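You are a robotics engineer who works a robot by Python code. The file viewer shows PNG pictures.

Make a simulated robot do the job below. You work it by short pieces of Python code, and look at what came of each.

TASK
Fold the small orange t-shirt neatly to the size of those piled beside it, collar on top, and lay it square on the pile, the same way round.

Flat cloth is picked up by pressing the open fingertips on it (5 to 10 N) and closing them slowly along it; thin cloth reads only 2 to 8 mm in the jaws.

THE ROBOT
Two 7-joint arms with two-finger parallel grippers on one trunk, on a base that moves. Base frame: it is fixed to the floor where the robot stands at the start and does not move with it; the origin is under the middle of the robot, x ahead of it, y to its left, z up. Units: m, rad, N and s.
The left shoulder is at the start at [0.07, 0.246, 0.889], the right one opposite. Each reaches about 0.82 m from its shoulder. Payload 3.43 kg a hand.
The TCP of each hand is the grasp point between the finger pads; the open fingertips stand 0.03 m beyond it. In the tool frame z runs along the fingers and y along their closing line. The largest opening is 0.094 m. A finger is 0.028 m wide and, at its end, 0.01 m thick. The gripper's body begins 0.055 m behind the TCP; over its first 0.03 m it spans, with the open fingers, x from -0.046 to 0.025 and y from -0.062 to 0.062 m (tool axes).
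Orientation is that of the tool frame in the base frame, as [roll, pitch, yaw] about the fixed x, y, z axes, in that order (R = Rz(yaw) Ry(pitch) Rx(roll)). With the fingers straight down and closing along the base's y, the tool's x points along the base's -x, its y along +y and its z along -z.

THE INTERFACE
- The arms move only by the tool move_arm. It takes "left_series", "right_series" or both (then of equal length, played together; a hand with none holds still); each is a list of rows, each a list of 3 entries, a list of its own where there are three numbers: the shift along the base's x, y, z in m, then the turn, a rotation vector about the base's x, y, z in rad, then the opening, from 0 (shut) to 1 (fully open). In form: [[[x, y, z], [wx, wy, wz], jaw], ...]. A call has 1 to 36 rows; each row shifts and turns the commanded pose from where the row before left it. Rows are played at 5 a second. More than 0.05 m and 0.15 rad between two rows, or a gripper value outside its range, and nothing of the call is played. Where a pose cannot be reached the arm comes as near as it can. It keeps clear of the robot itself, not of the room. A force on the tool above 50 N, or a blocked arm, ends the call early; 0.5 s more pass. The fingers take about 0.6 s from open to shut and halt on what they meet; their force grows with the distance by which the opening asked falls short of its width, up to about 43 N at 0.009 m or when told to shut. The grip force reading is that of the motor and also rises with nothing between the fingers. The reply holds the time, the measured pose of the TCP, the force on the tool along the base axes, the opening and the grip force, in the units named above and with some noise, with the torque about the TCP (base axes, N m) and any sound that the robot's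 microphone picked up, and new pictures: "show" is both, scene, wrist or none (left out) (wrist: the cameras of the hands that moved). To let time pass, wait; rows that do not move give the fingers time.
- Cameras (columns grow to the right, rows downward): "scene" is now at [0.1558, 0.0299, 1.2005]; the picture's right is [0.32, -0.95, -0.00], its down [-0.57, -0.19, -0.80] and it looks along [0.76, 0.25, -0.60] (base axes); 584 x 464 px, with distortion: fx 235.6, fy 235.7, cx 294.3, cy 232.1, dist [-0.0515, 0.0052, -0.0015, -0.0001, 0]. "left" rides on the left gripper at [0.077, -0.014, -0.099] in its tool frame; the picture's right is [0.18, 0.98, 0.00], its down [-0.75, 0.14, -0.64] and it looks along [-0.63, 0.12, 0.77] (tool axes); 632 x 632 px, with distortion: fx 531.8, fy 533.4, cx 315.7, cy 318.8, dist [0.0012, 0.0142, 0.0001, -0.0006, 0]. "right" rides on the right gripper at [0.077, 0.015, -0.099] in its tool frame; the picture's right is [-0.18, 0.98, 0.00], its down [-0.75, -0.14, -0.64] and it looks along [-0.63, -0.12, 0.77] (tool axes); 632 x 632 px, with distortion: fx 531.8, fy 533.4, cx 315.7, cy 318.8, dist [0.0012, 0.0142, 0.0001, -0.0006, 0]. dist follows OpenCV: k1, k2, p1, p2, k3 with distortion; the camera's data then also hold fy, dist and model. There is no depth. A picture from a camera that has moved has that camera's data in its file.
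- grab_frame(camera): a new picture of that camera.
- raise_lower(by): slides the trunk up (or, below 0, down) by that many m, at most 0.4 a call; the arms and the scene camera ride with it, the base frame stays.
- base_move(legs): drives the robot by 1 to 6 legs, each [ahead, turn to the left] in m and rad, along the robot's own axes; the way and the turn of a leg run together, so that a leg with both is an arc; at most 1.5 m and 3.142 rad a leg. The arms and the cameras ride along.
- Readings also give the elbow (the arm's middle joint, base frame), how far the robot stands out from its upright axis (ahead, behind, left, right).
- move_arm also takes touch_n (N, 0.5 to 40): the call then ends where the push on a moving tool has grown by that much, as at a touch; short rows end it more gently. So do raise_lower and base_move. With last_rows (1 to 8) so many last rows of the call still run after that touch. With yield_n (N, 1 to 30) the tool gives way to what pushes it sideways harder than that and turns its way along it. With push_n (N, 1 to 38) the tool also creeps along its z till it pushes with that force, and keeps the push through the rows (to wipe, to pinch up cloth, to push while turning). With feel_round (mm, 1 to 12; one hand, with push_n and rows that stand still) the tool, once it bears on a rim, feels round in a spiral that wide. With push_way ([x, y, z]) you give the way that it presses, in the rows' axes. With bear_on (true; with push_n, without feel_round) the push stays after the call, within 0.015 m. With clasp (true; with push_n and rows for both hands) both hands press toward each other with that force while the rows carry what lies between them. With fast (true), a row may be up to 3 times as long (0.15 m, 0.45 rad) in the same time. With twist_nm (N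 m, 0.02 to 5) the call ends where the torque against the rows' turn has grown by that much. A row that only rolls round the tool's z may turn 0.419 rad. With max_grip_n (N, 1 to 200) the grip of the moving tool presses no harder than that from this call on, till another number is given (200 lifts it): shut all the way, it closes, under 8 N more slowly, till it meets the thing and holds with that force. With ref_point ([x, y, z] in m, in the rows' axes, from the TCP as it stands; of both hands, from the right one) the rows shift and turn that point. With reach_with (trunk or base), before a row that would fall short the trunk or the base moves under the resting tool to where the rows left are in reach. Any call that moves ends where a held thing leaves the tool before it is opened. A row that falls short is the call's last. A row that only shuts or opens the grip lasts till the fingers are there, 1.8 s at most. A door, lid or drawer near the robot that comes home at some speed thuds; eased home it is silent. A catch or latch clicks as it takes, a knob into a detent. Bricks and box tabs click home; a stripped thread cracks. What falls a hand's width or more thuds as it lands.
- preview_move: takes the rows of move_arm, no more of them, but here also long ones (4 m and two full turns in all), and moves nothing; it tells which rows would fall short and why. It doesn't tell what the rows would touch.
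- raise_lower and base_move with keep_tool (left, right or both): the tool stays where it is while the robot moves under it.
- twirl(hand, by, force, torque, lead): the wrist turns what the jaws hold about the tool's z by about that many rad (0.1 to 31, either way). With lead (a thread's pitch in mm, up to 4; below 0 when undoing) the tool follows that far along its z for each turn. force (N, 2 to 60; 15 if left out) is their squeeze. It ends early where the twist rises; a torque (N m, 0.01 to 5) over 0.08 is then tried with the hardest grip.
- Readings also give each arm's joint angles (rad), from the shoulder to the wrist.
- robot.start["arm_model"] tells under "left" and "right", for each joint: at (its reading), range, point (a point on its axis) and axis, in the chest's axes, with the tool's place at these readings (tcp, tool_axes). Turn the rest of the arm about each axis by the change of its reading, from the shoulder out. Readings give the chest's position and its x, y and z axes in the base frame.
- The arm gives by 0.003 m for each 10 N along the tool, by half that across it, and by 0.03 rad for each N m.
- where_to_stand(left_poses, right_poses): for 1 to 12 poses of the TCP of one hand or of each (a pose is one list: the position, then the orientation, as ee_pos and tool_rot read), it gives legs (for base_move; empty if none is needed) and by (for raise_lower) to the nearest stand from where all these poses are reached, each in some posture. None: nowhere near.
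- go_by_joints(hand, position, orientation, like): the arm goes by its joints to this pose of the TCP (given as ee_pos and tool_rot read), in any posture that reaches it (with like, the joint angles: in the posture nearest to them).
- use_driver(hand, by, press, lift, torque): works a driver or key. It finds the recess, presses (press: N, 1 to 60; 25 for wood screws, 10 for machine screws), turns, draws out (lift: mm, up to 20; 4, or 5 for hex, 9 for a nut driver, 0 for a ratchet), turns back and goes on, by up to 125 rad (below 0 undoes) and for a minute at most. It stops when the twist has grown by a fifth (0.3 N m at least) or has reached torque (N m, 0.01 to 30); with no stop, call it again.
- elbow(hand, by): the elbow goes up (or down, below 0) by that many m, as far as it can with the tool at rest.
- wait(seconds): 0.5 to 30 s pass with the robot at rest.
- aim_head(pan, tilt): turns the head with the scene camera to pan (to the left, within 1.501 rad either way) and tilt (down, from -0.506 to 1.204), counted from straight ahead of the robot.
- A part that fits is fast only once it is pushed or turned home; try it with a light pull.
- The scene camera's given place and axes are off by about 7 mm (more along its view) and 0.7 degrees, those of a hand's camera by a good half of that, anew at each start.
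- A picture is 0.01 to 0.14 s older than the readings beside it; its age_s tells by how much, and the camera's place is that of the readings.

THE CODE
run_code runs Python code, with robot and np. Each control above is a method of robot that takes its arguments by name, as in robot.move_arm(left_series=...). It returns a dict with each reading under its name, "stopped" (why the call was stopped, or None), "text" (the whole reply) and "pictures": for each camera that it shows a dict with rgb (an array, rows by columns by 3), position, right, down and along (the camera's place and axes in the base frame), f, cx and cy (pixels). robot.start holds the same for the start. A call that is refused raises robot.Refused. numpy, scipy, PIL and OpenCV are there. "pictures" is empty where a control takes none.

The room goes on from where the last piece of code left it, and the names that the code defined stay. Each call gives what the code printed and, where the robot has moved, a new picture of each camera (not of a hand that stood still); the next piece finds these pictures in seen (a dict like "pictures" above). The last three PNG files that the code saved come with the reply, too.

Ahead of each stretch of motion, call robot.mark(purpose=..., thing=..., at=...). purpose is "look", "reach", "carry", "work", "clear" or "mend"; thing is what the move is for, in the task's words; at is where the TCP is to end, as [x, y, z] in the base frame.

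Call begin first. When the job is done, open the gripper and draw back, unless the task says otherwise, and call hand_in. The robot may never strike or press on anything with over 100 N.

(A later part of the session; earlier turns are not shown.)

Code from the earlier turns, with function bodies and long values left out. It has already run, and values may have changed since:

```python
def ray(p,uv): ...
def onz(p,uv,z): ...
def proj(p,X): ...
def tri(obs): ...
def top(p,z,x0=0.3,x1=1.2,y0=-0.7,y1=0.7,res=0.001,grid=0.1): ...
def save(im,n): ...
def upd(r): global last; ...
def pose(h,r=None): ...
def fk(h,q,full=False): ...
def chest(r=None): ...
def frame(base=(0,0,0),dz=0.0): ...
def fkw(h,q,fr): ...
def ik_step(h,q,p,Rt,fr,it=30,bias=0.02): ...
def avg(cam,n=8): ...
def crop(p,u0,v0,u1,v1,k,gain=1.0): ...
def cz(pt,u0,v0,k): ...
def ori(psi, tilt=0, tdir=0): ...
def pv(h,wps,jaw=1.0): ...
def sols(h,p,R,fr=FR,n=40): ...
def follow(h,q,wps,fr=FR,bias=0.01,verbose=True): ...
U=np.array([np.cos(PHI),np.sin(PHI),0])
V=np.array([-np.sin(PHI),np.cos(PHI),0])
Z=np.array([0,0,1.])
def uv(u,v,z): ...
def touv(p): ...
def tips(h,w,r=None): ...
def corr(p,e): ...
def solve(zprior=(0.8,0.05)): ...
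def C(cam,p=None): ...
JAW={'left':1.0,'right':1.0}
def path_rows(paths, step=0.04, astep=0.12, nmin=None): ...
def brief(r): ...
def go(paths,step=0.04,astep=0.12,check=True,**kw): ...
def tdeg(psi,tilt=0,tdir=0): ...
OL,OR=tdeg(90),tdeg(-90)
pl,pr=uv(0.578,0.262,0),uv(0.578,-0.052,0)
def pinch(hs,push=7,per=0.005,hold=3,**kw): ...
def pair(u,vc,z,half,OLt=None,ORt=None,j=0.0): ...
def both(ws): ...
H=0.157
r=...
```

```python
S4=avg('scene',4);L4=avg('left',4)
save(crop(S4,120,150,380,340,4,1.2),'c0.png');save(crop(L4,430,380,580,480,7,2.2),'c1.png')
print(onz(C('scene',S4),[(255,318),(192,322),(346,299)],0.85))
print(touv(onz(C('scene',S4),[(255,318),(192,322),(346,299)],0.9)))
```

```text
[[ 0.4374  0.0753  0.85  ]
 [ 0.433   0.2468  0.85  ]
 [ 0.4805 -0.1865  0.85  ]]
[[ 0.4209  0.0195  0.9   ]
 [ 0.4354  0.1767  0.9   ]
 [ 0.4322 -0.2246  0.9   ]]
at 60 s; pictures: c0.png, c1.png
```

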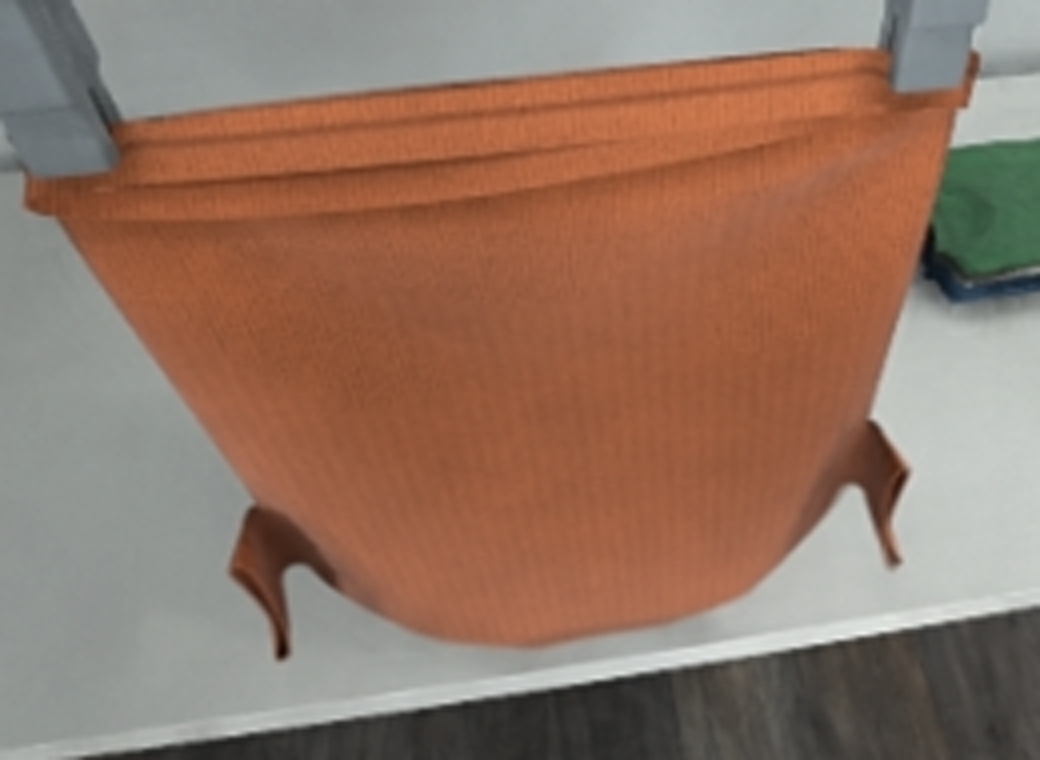

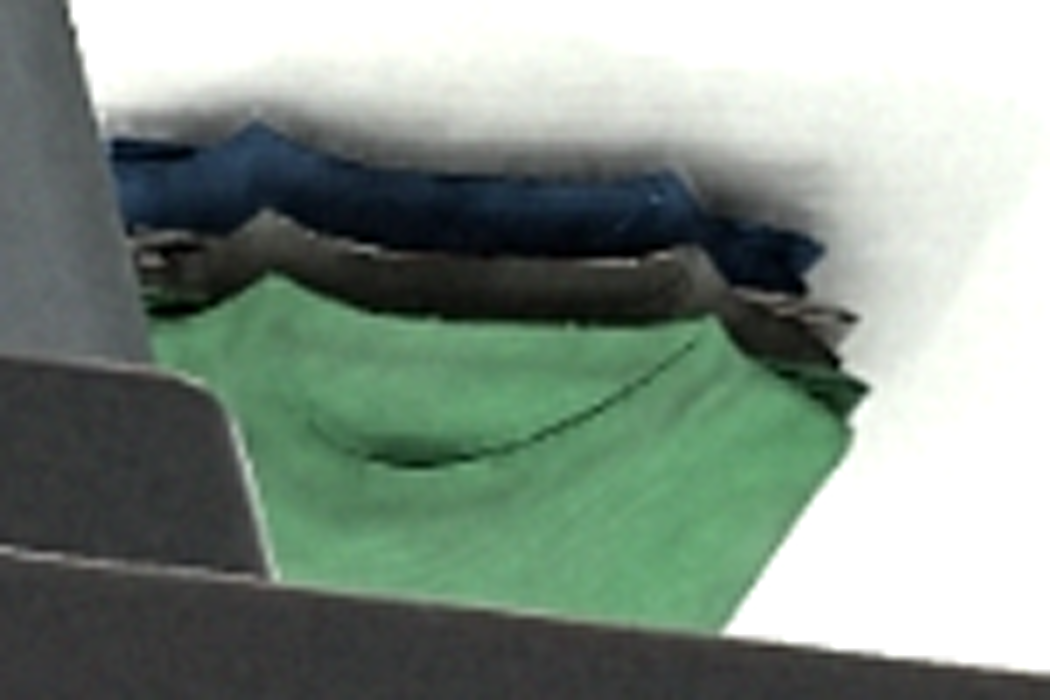

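```python
S4=avg('scene',8);R4=avg('right',3)
im=crop(S4,195,270,335,330,8,1.0).astype(float);im=np.clip((im-40)*1.8,0,255).astype('uint8');save(im,'c0.png')
save(np.hstack([crop(R4,240,0,440,400,2,1.2),crop(L4,210,0,410,400,2,2.0)]),'c1.png')
for cam,p in(('left',L4),('right',R4),('scene',S4)):
    print(cam,proj(C(cam,p),[uv(0.45,-0.02,0.83),uv(0.50,-0.02,0.81),uv(0.44,-0.02,0.92)]).round())
```

```text
left [[277. 151.]
 [321. 152.]
 [261. 185.]]
right [[365. 136.]
 [320. 137.]
 [381. 170.]]
scene [[271. 316.]
 [270. 303.]
 [269. 305.]]
at 63 s; pictures: c0.png, c1.png
```

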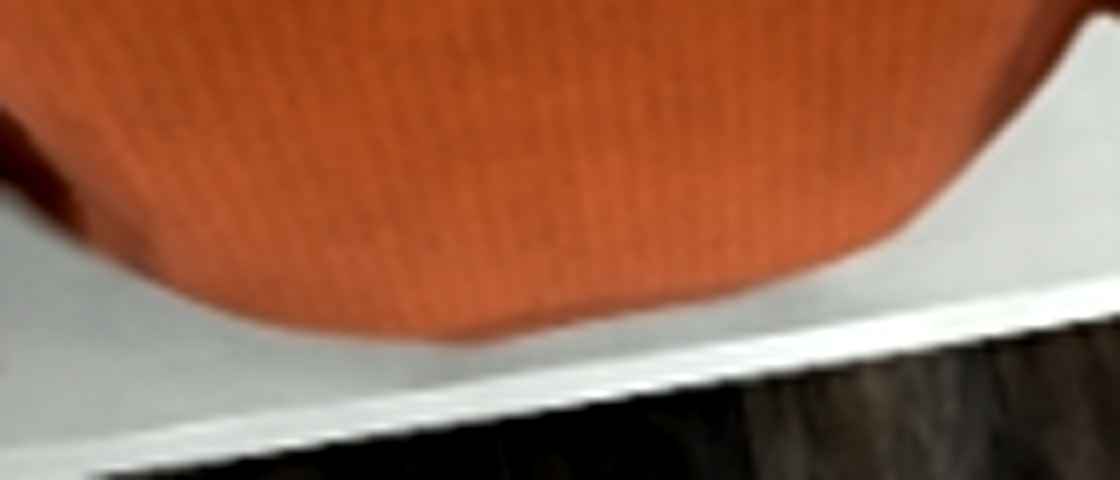

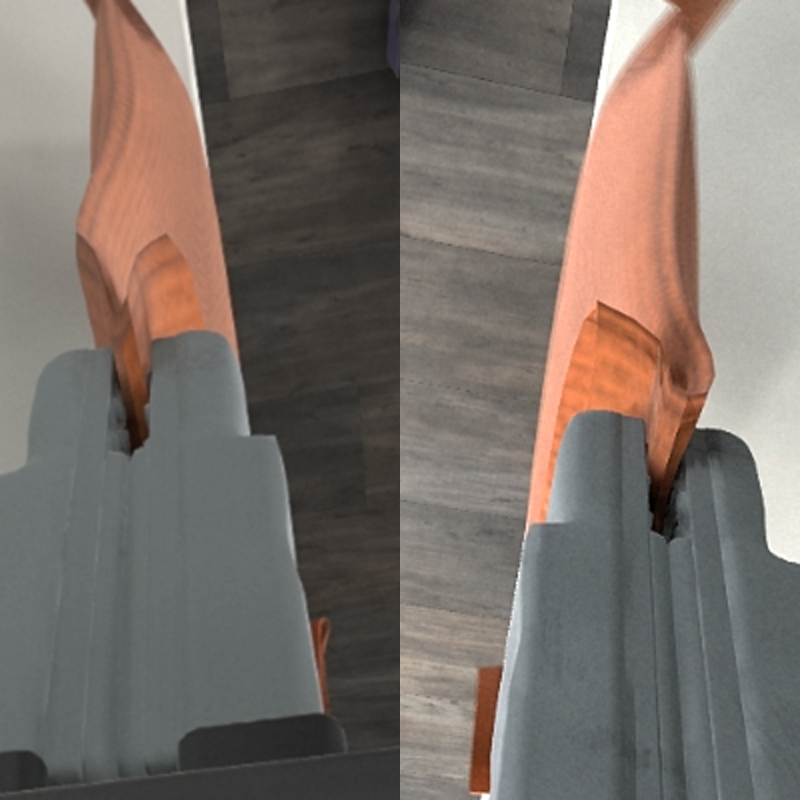

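```python
robot.mark(purpose='work',thing='orange t-shirt',at=list(uv(0.64,-0.02+H,1.135)))
r=go(both([pair(0.46,-0.02,1.272,H),pair(0.50,-0.02,1.258,H),pair(0.55,-0.02,1.228,H),pair(0.64,-0.02,1.135,H)]),step=[0.013,0.015,0.02,0.022])
```

```text
t 67.3 stopped None | 
  left uv [0.6399 0.1369 1.1353] rot [3.136, 0.002, 1.686] F [-0.3, -0.1, 0.3] w 0.0034 f 42.8 q [ 2.12  0.52  1.09  1.19 -0.47 -1.9  -0.28]
  right uv [ 0.6398 -0.1766  1.1349] rot [3.138, 0.0, -1.454] F [0.0, 0.4, 0.1] w 0.0034 f 43.0 q [ 1.96  0.12  1.21  0.73 -0.42 -2.03 -0.45]
at 67 s; pictures: scene, right, left
```

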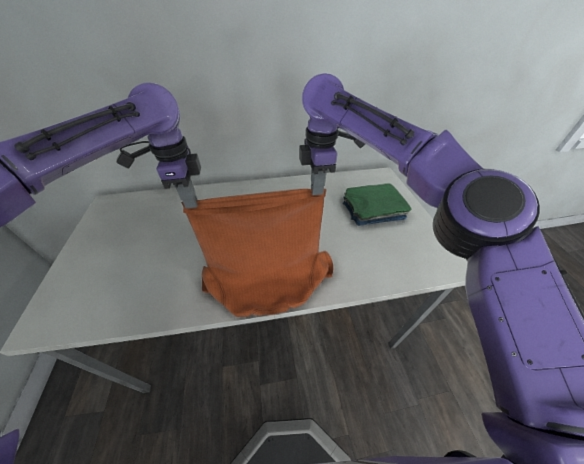

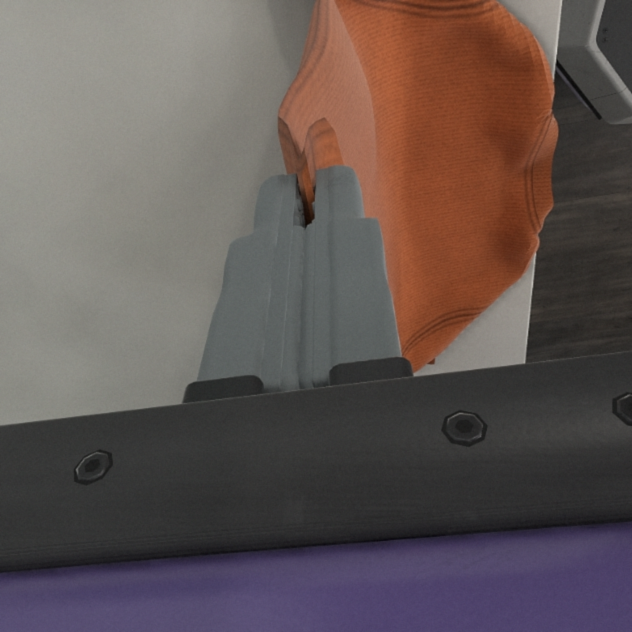

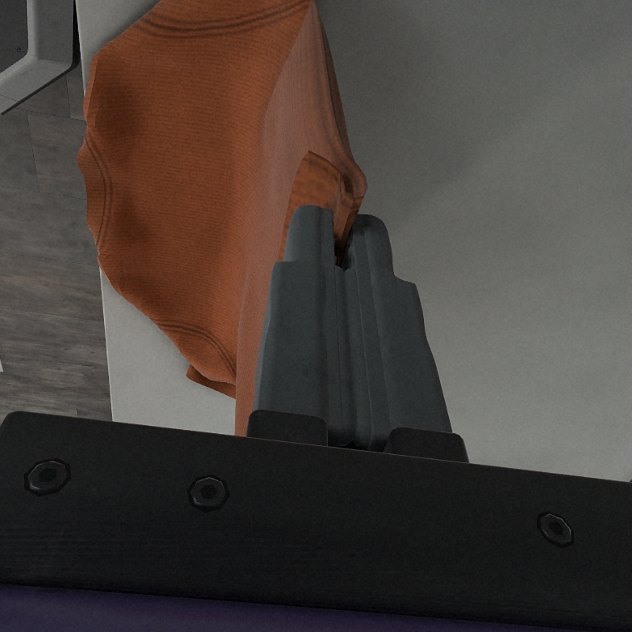

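```python
S5=avg('scene',8)
save(crop(S5,185,225,350,330,7,1.3),'c0.png');save(crop(seen['left'],130,280,280,430,6,2.0),'c1.png');save(crop(seen['right'],380,280,500,400,6,1.4),'c2.png')
```

```text
at 69 s; pictures: c0.png, c1.png, c2.png
```

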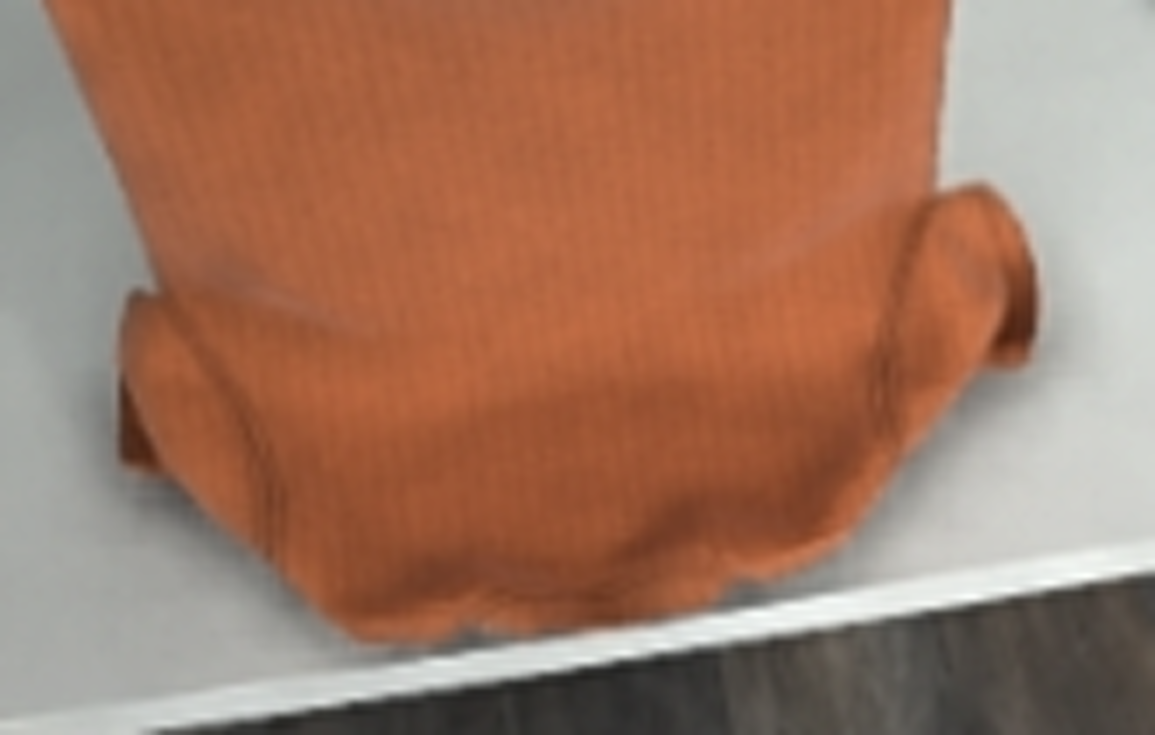

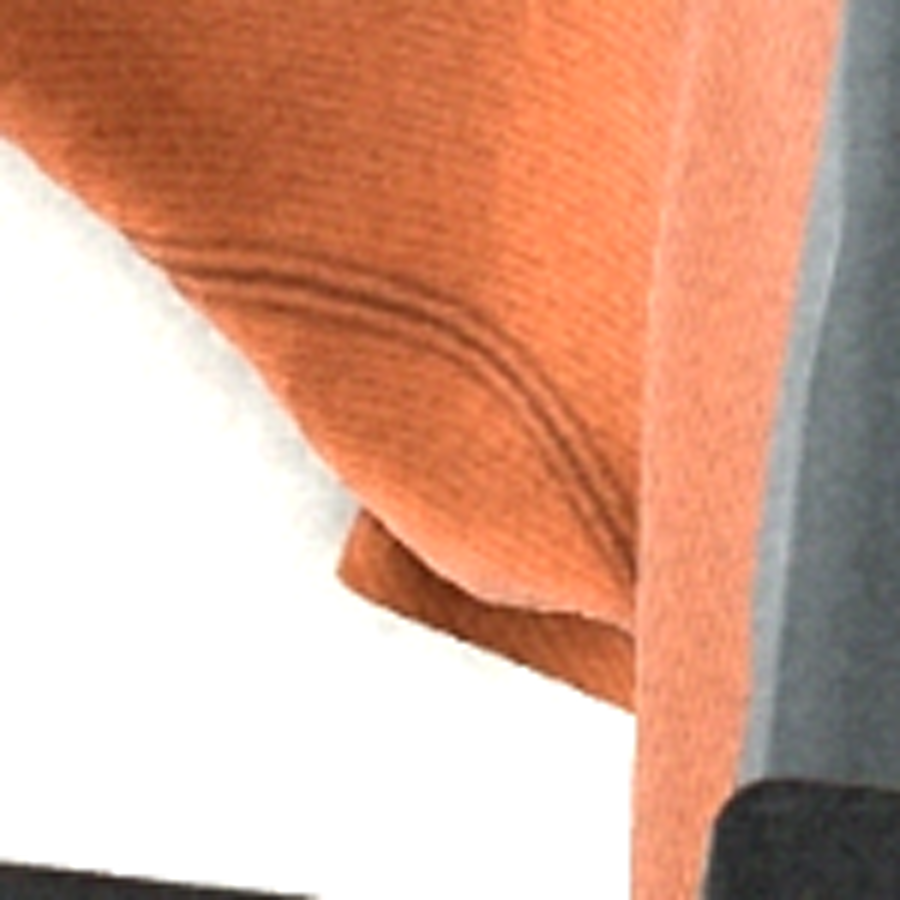

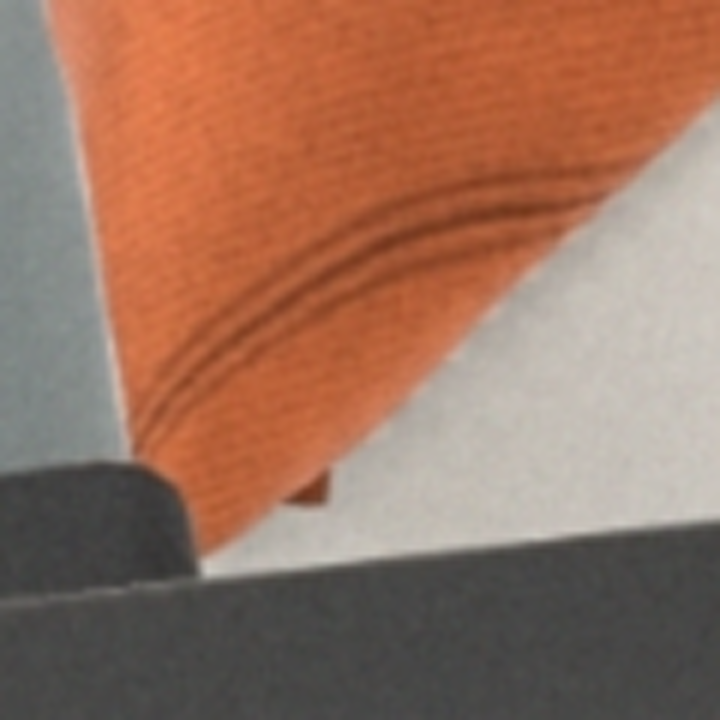

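```python
robot.mark(purpose='work',thing='orange t-shirt',at=list(pose('left')[0]))
r=upd(robot.base_move(legs=[[0.33,0.117]],keep_tool='both'));brief(r);print(r['robot x, y, heading'],r['stands out'])
r=upd(robot.aim_head(pan=0.0,tilt=1.15))
```

```text
t 75.9 stopped None | 
  left uv [0.6388 0.137  1.1347] rot [-3.14, 0.002, 1.686] F [0.4, 0.1, 0.2] w 0.0034 f 43.3 q [ 2.59  0.95  1.08  2.38 -0.37 -1.76  0.22]
  right uv [ 0.638  -0.177   1.1336] rot [-3.142, 0.004, -1.452] F [0.0, 0.2, -0.5] w 0.0034 f 43.0 q [ 2.49  0.98  1.18  2.38 -0.38 -1.82  0.28]
[0.3282, 0.0229, 0.118] [0.37, 0.27, 0.54, 0.54]
at 77 s; pictures: scene
```

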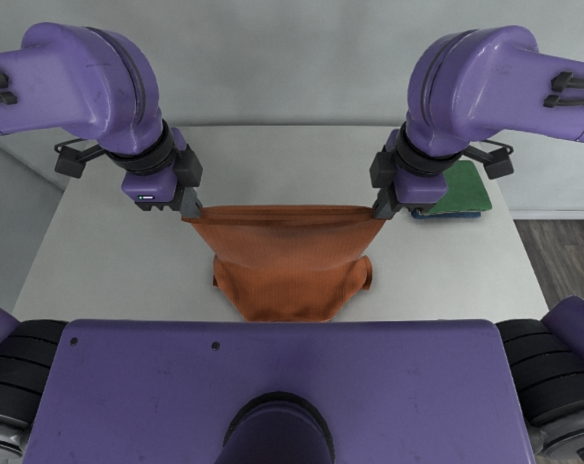

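```python
robot.mark(purpose='work',thing='orange t-shirt',at=list(uv(0.78,-0.02+H,1.07)))
r=go(both([pair(0.72,-0.02,1.125,H),pair(0.78,-0.02,1.07,H)]),step=[0.028,0.028])
S6=avg('scene',6);save(crop(S6,190,220,400,330,6,1.4),'c0.png')
```

```text
t 80.0 stopped None | 
  left uv [0.7822 0.1368 1.07  ] rot [-3.138, 0.002, 1.686] F [-0.3, -0.9, -0.1] w 0.0034 f 43.3 q [ 2.23  0.75  1.04  1.95 -0.66 -1.63 -0.06]
  right uv [ 0.782  -0.177   1.0703] rot [3.14, 0.002, -1.452] F [-0.1, 1.1, -0.2] w 0.0034 f 42.6 q [ 2.15  0.78  1.13  1.95 -0.68 -1.7  -0.01]
at 80 s; pictures: scene, right, left, c0.png
```

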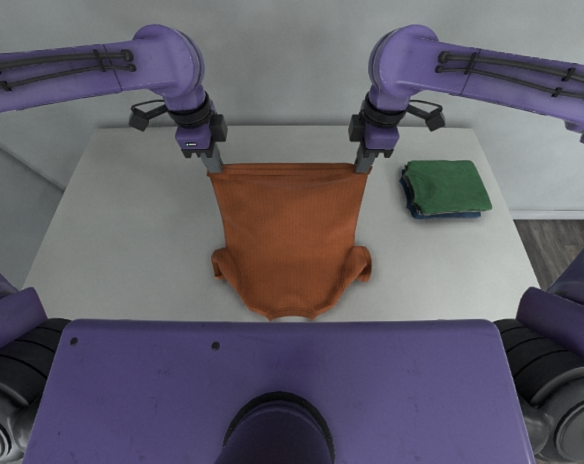

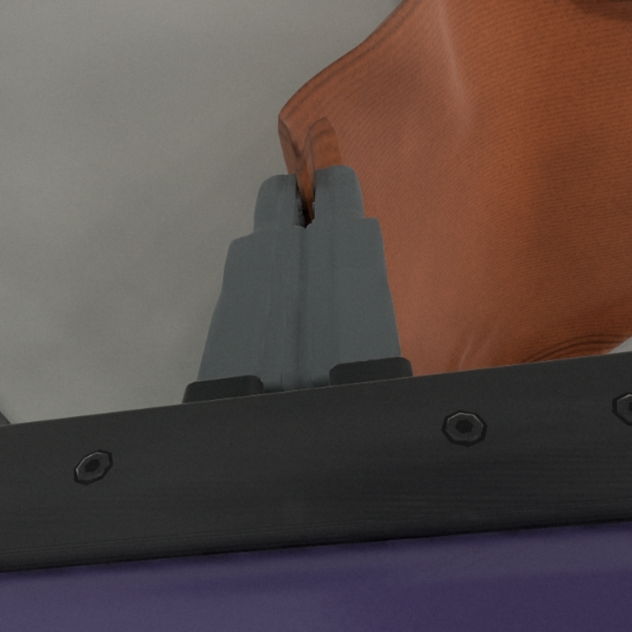

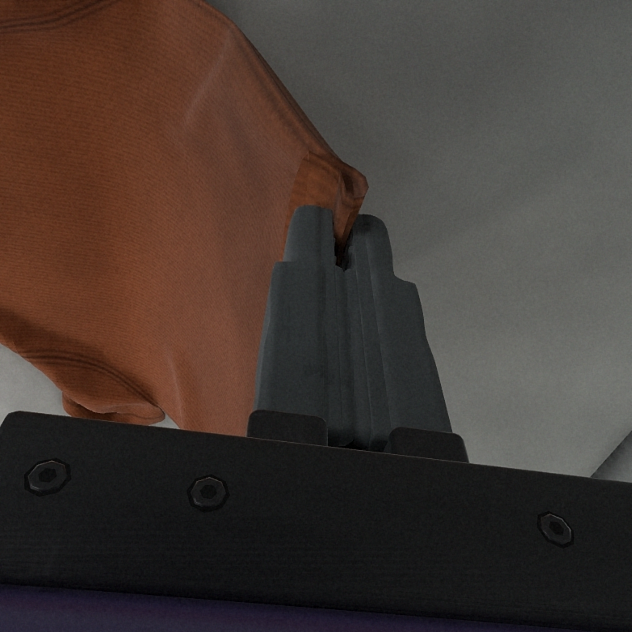

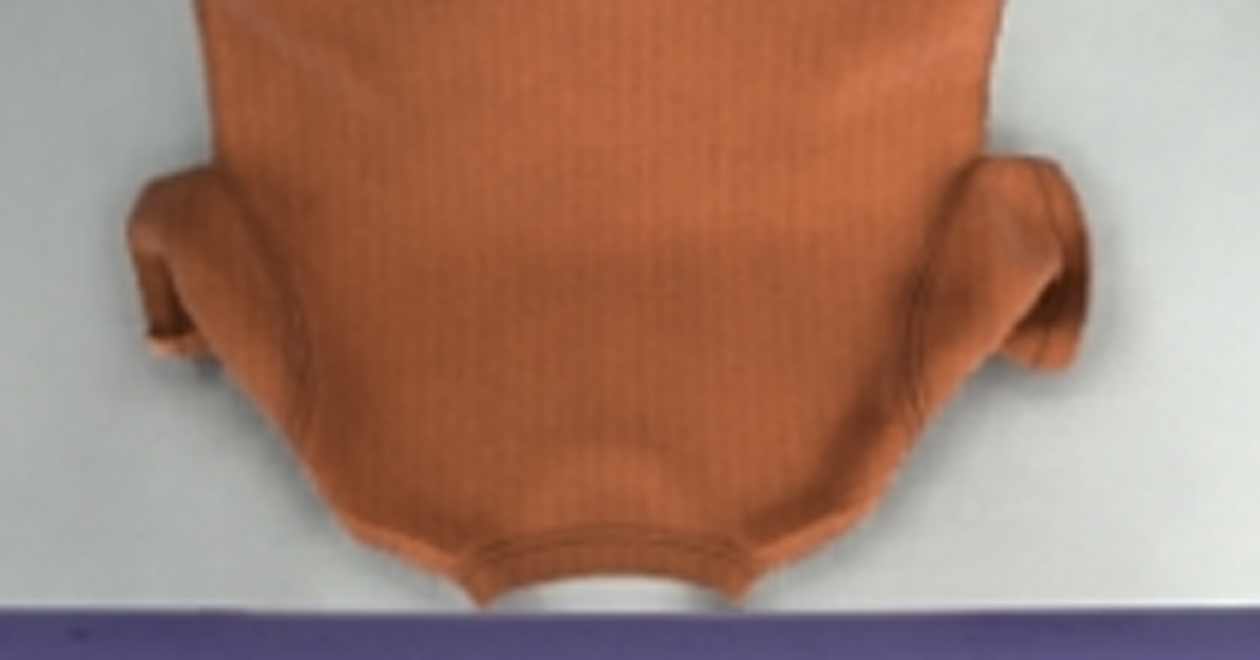

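```python
print(touv(onz(C('scene',S6),[cz(v,190,220,6) for v in [(485,605),(740,600),(150,350),(1070,365),(215,165),(980,155)]],0.803)))
robot.mark(purpose='work',thing='orange t-shirt',at=list(uv(0.94,-0.02+H,0.843)))
r=go(both([pair(0.87,-0.02,0.96,H),pair(0.92,-0.02,0.885,H),pair(0.94,-0.02,0.843,H)]),step=[0.028,0.022,0.014])
S7=avg('scene',4);save(crop(S7,190,140,400,330,5,1.4),'c0.png')
```

```text
[[ 0.4842  0.029   0.803 ]
 [ 0.4857 -0.0815  0.803 ]
 [ 0.5959  0.1881  0.803 ]
 [ 0.5874 -0.2387  0.803 ]
 [ 0.6872  0.1677  0.803 ]
 [ 0.6917 -0.2073  0.803 ]]
t 83.5 stopped None | 
  left uv [0.9389 0.1376 0.8435] rot [-3.142, 0.0, 1.686] F [-0.3, -0.9, 1.2] w 0.0034 f 42.8 q [ 1.57  0.34  1.04  1.06 -0.92 -1.32 -0.55]
  right uv [ 0.9392 -0.1767  0.8435] rot [-3.14, -0.007, -1.454] F [0.7, 1.0, 0.4] w 0.0034 f 42.6 q [ 1.53  0.35  1.12  1.04 -0.98 -1.36 -0.52]
at 83 s; pictures: scene, right, left, c0.png
```

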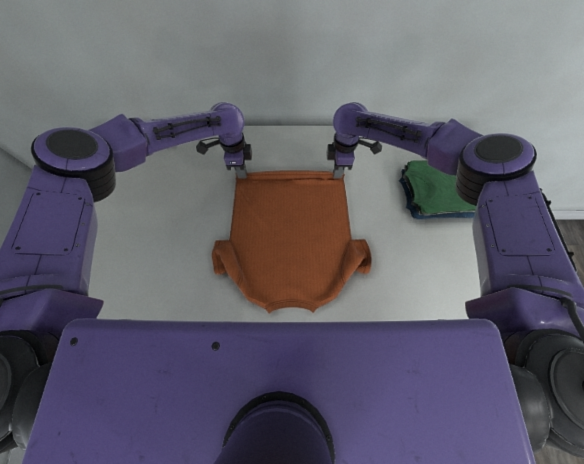

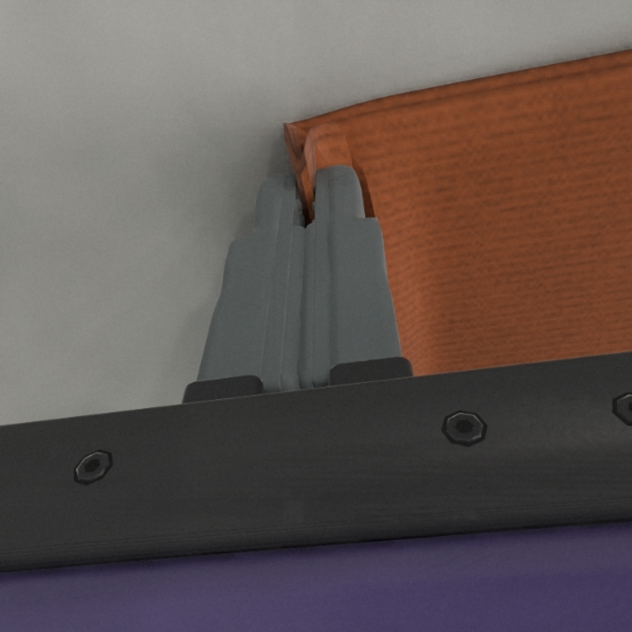

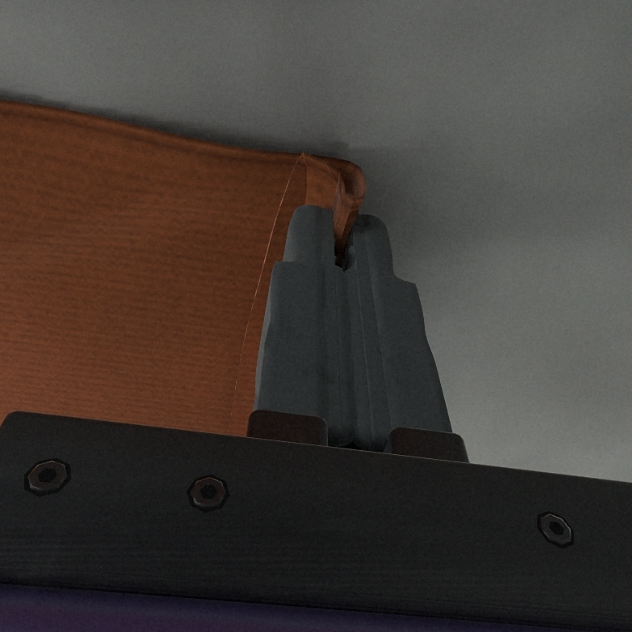

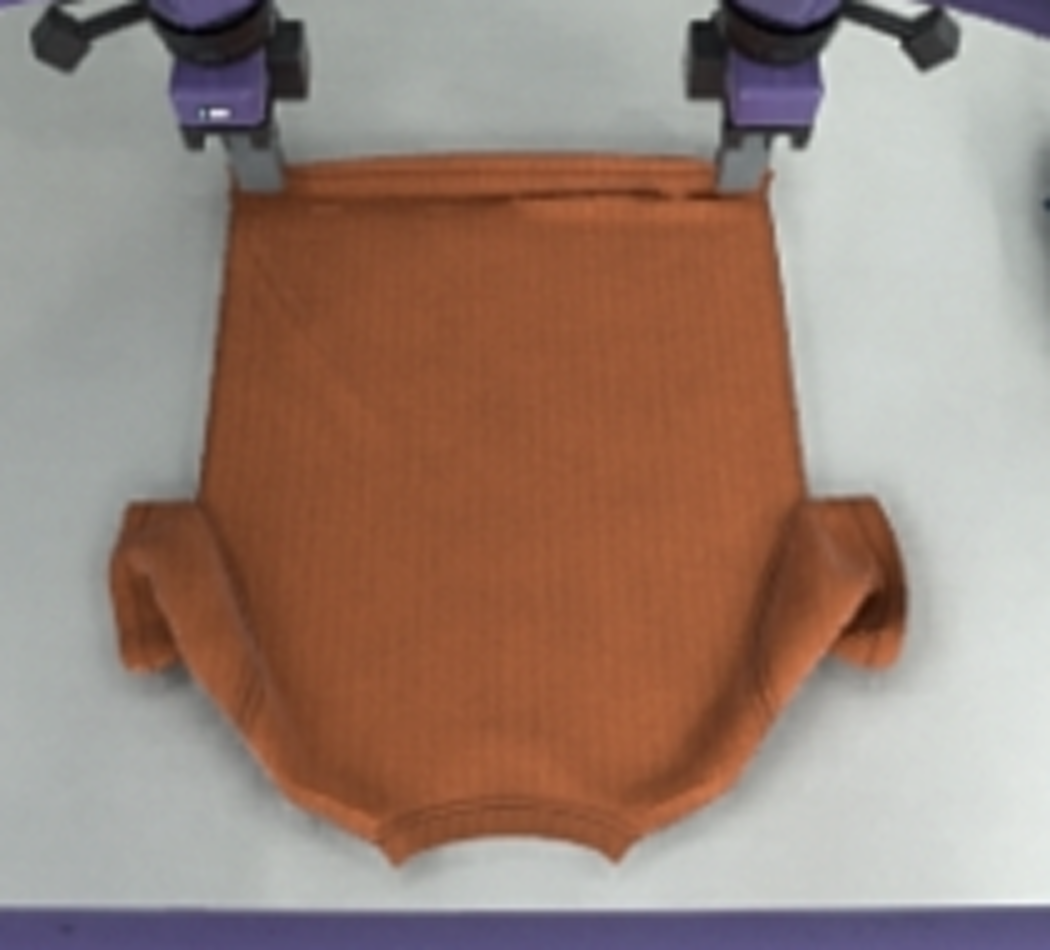

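```python
robot.mark(purpose='clear',thing='orange t-shirt',at=list(uv(0.97,-0.02+H,0.92)))
r=go(both([pair(0.955,-0.02,0.844,H,j=0.3),pair(0.988,-0.02,0.848,H,j=0.36),pair(0.99,-0.02,0.875,H,j=0.4),pair(0.975,-0.02,0.92,H,j=0.43)]),step=[0.005,0.011,0.014,0.024])
S8=avg('scene',6);save(crop(S8,190,140,400,330,5,1.4),'c0.png')
```

```text
t 86.5 stopped None | 
  left uv [0.9765 0.137  0.9197] rot [3.136, 0.002, 1.696] F [0.6, 0.1, 0.6] w 0.0404 f 0.2 q [ 1.64  0.29  1.12  0.9  -0.8  -1.52 -0.57]
  right uv [ 0.9757 -0.1769  0.9187] rot [-3.138, 0.004, -1.452] F [0.6, 0.3, 0.1] w 0.0394 f 0.2 q [ 1.61  0.29  1.2   0.89 -0.85 -1.56 -0.56]
at 86 s; pictures: scene, right, left, c0.png
```

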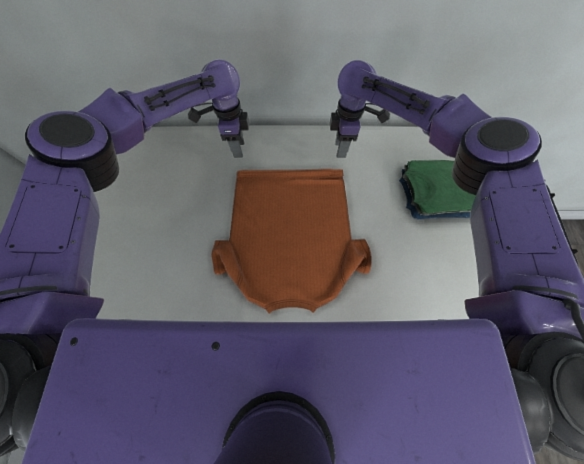

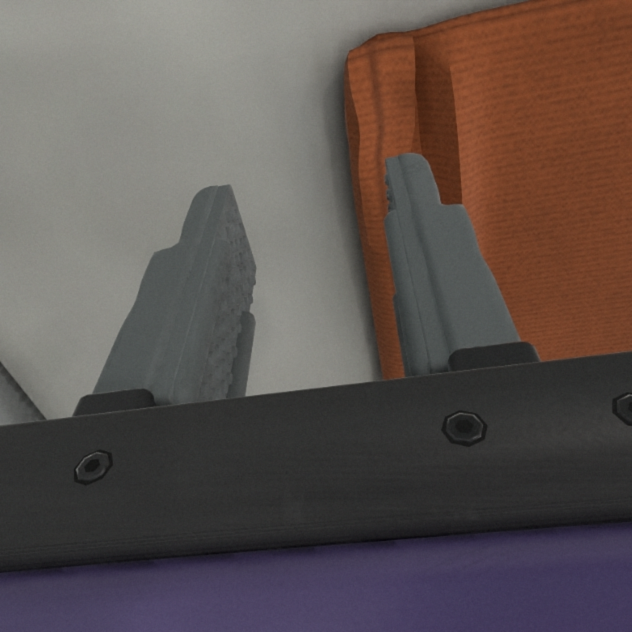

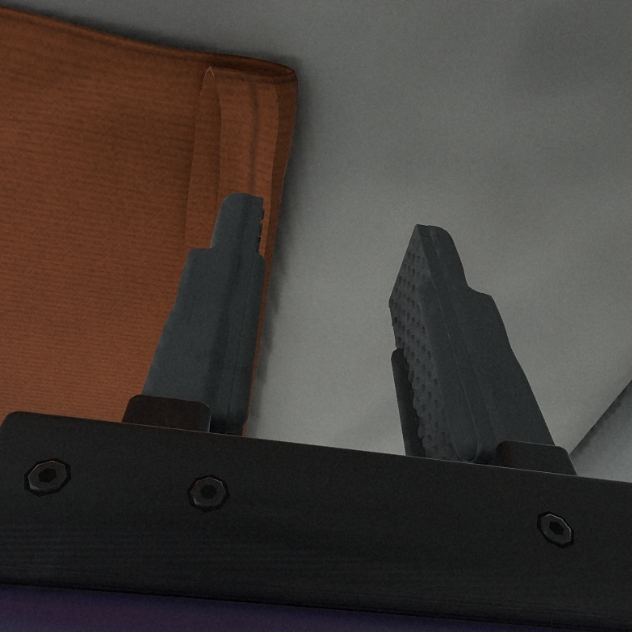

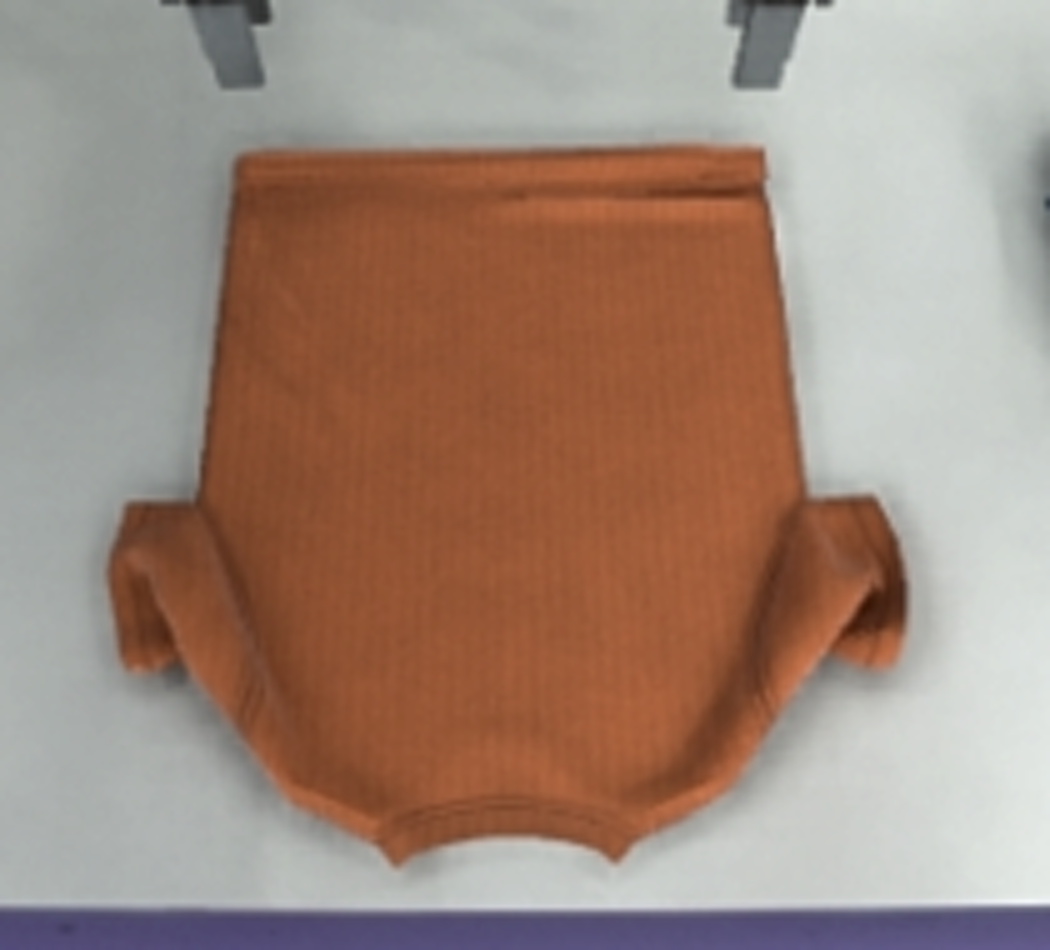

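```python
L8=avg('left',4);R8=avg('right',4)
save(crop(L8,140,20,340,260,4,2.6),'c0.png');save(crop(R8,310,0,510,240,4,1.6),'c1.png')
def topuv(p,z,u0=0.44,u1=1.06,v0=-0.36,v1=0.32,res=0.0007,grid=0.05,gain=1.3):
    q=dict(p);M=np.stack([U,V,Z])
    for k in('position','right','down','along'):q[k]=M@np.array(p[k])
    q['rgb']=np.clip(p['rgb']*gain,0,255).astype('uint8')
    return top(q,z,u0,u1,v0,v1,res,grid)
save(topuv(C('scene',S8),0.805),'t0.png')
for z in (0.805,0.815,0.825):
    print(z,touv(onz(C('left',L8),[(297,72),(210,68),(250,430),(5,8),(222,150)],z))[:,:2].ravel(),touv(onz(C('right',R8),[(348,55),(413,35),(452,62),(380,375),(570,0)],z))[:,:2].ravel())
```

```text
0.805 [ 0.9616  0.1599  0.9298  0.1551  0.9679 -0.0518  0.8597  0.1608  0.9366  0.1248] [ 0.9612 -0.1945  0.9372 -0.1968  0.9236 -0.1852  0.9673 -0.0229  0.8832 -0.1977]
0.815 [ 0.9613  0.1626  0.931   0.158   0.9674 -0.039   0.8643  0.1634  0.9375  0.1291] [ 0.9613 -0.1971  0.9384 -0.1993  0.9254 -0.1882  0.9671 -0.0335  0.887  -0.2002]
0.825 [ 0.961   0.1652  0.9323  0.161   0.9668 -0.0263  0.8688  0.1661  0.9384  0.1335] [ 0.9613 -0.1997  0.9396 -0.2018  0.9272 -0.1912  0.9668 -0.0442  0.8907 -0.2026]
at 86 s; pictures: c0.png, c1.png, t0.png
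```

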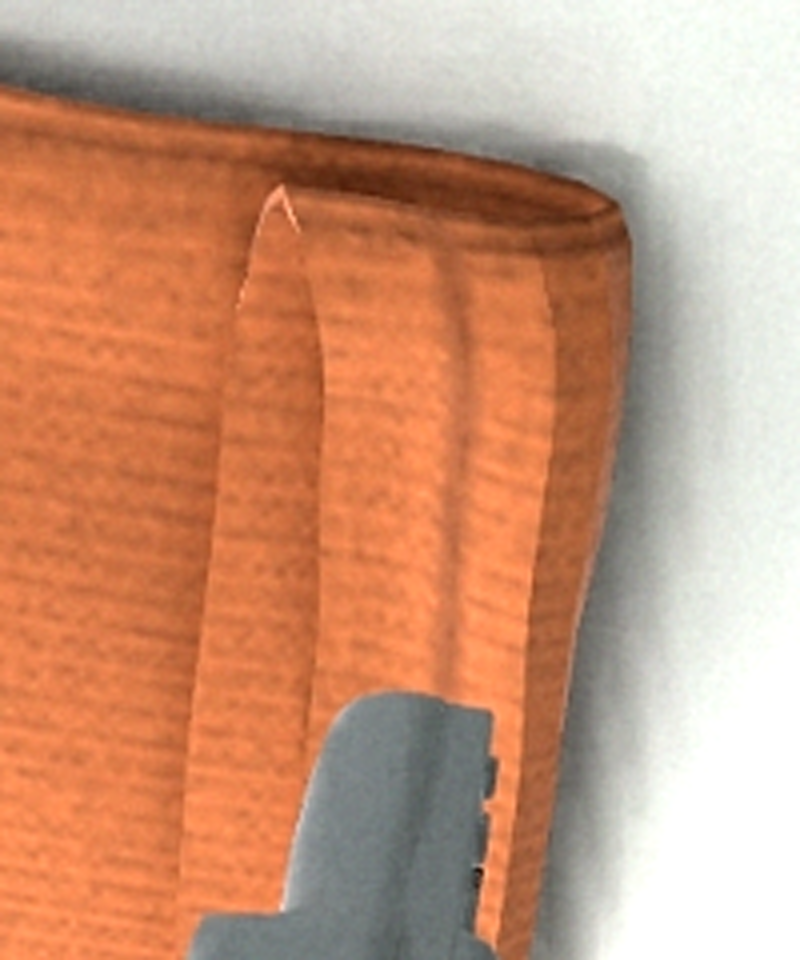

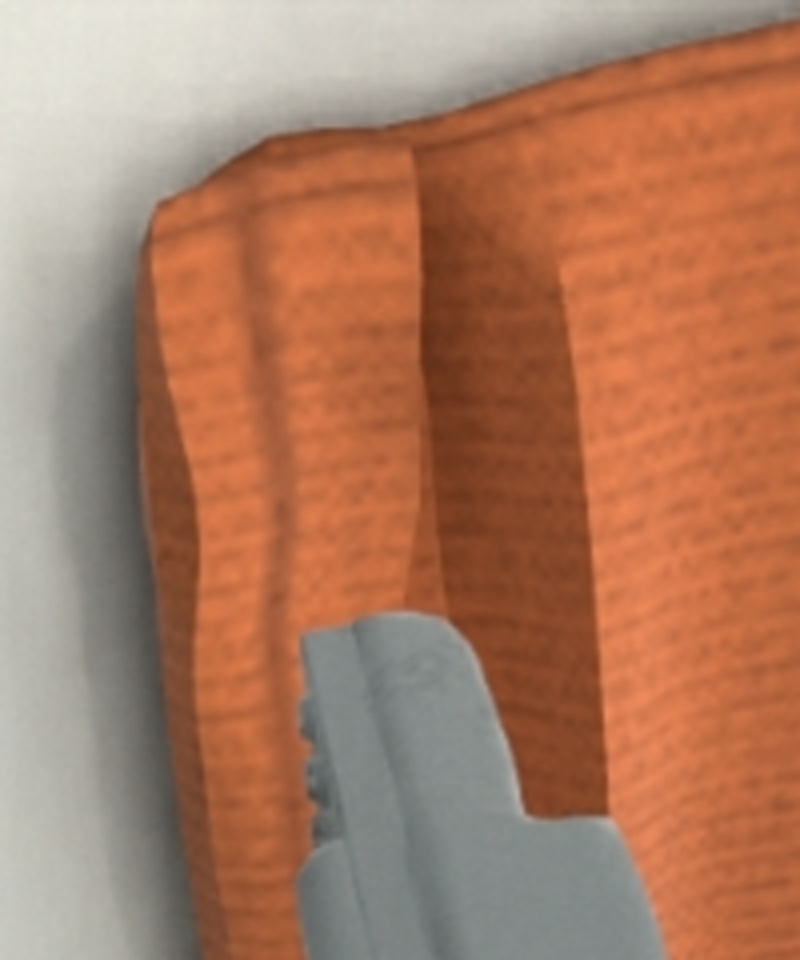

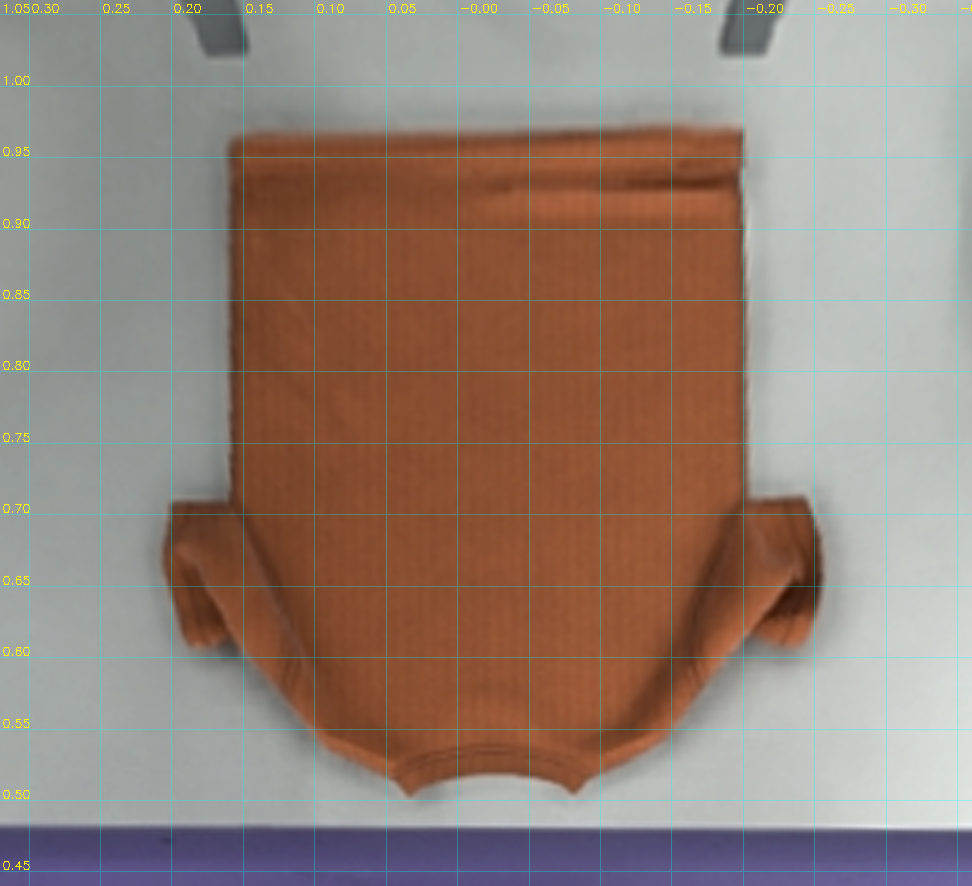

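```python
def tipoff(R,w,side):
    # offset from TCP to the inner bottom edge of the finger lying toward horizontal direction 'side'
    y=R.apply([0,1,0]);sg=1 if y@side>0 else -1
    return R.apply([0,sg*w/2,0.03])
TL,TR=tdeg(90,10,0),tdeg(-90,10,0);w=0.075;j=w/0.094
def pl_(u,z): return ((uv(u,0.09,z)-tipoff(TL,w,-U),TL,j),(uv(u,-0.135,z)-tipoff(TR,w,-U),TR,j))
ws=both([pl_(0.902,0.83),pl_(0.902,0.812),pl_(0.906,0.806),pl_(0.975,0.8058),pl_(0.983,0.815),pl_(0.975,0.87)])
robot.mark(purpose='mend',thing='orange t-shirt',at=list(ws['left'][3][0]))
r=go(ws,step=[0.022,0.009,0.004,0.008,0.007,0.02])
S9=avg('scene',6);save(topuv(C('scene',S9),0.805),'t0.png')
```

```text
t 91.6 stopped None | 
  left uv [1.0064 0.0896 0.9064] rot [2.971, -0.005, 1.682] F [0.5, -0.3, 0.0] w 0.0754 f 0.1 q [ 1.59  0.15  1.13  0.79 -0.96 -1.35 -0.57]
  right uv [ 1.0069 -0.1348  0.9068] rot [-2.972, -0.002, -1.456] F [0.0, -0.7, 0.1] w 0.0745 f 0.1 q [ 1.56  0.17  1.22  0.79 -1.03 -1.38 -0.56]
at 92 s; pictures: scene, right, left, t0.png
```

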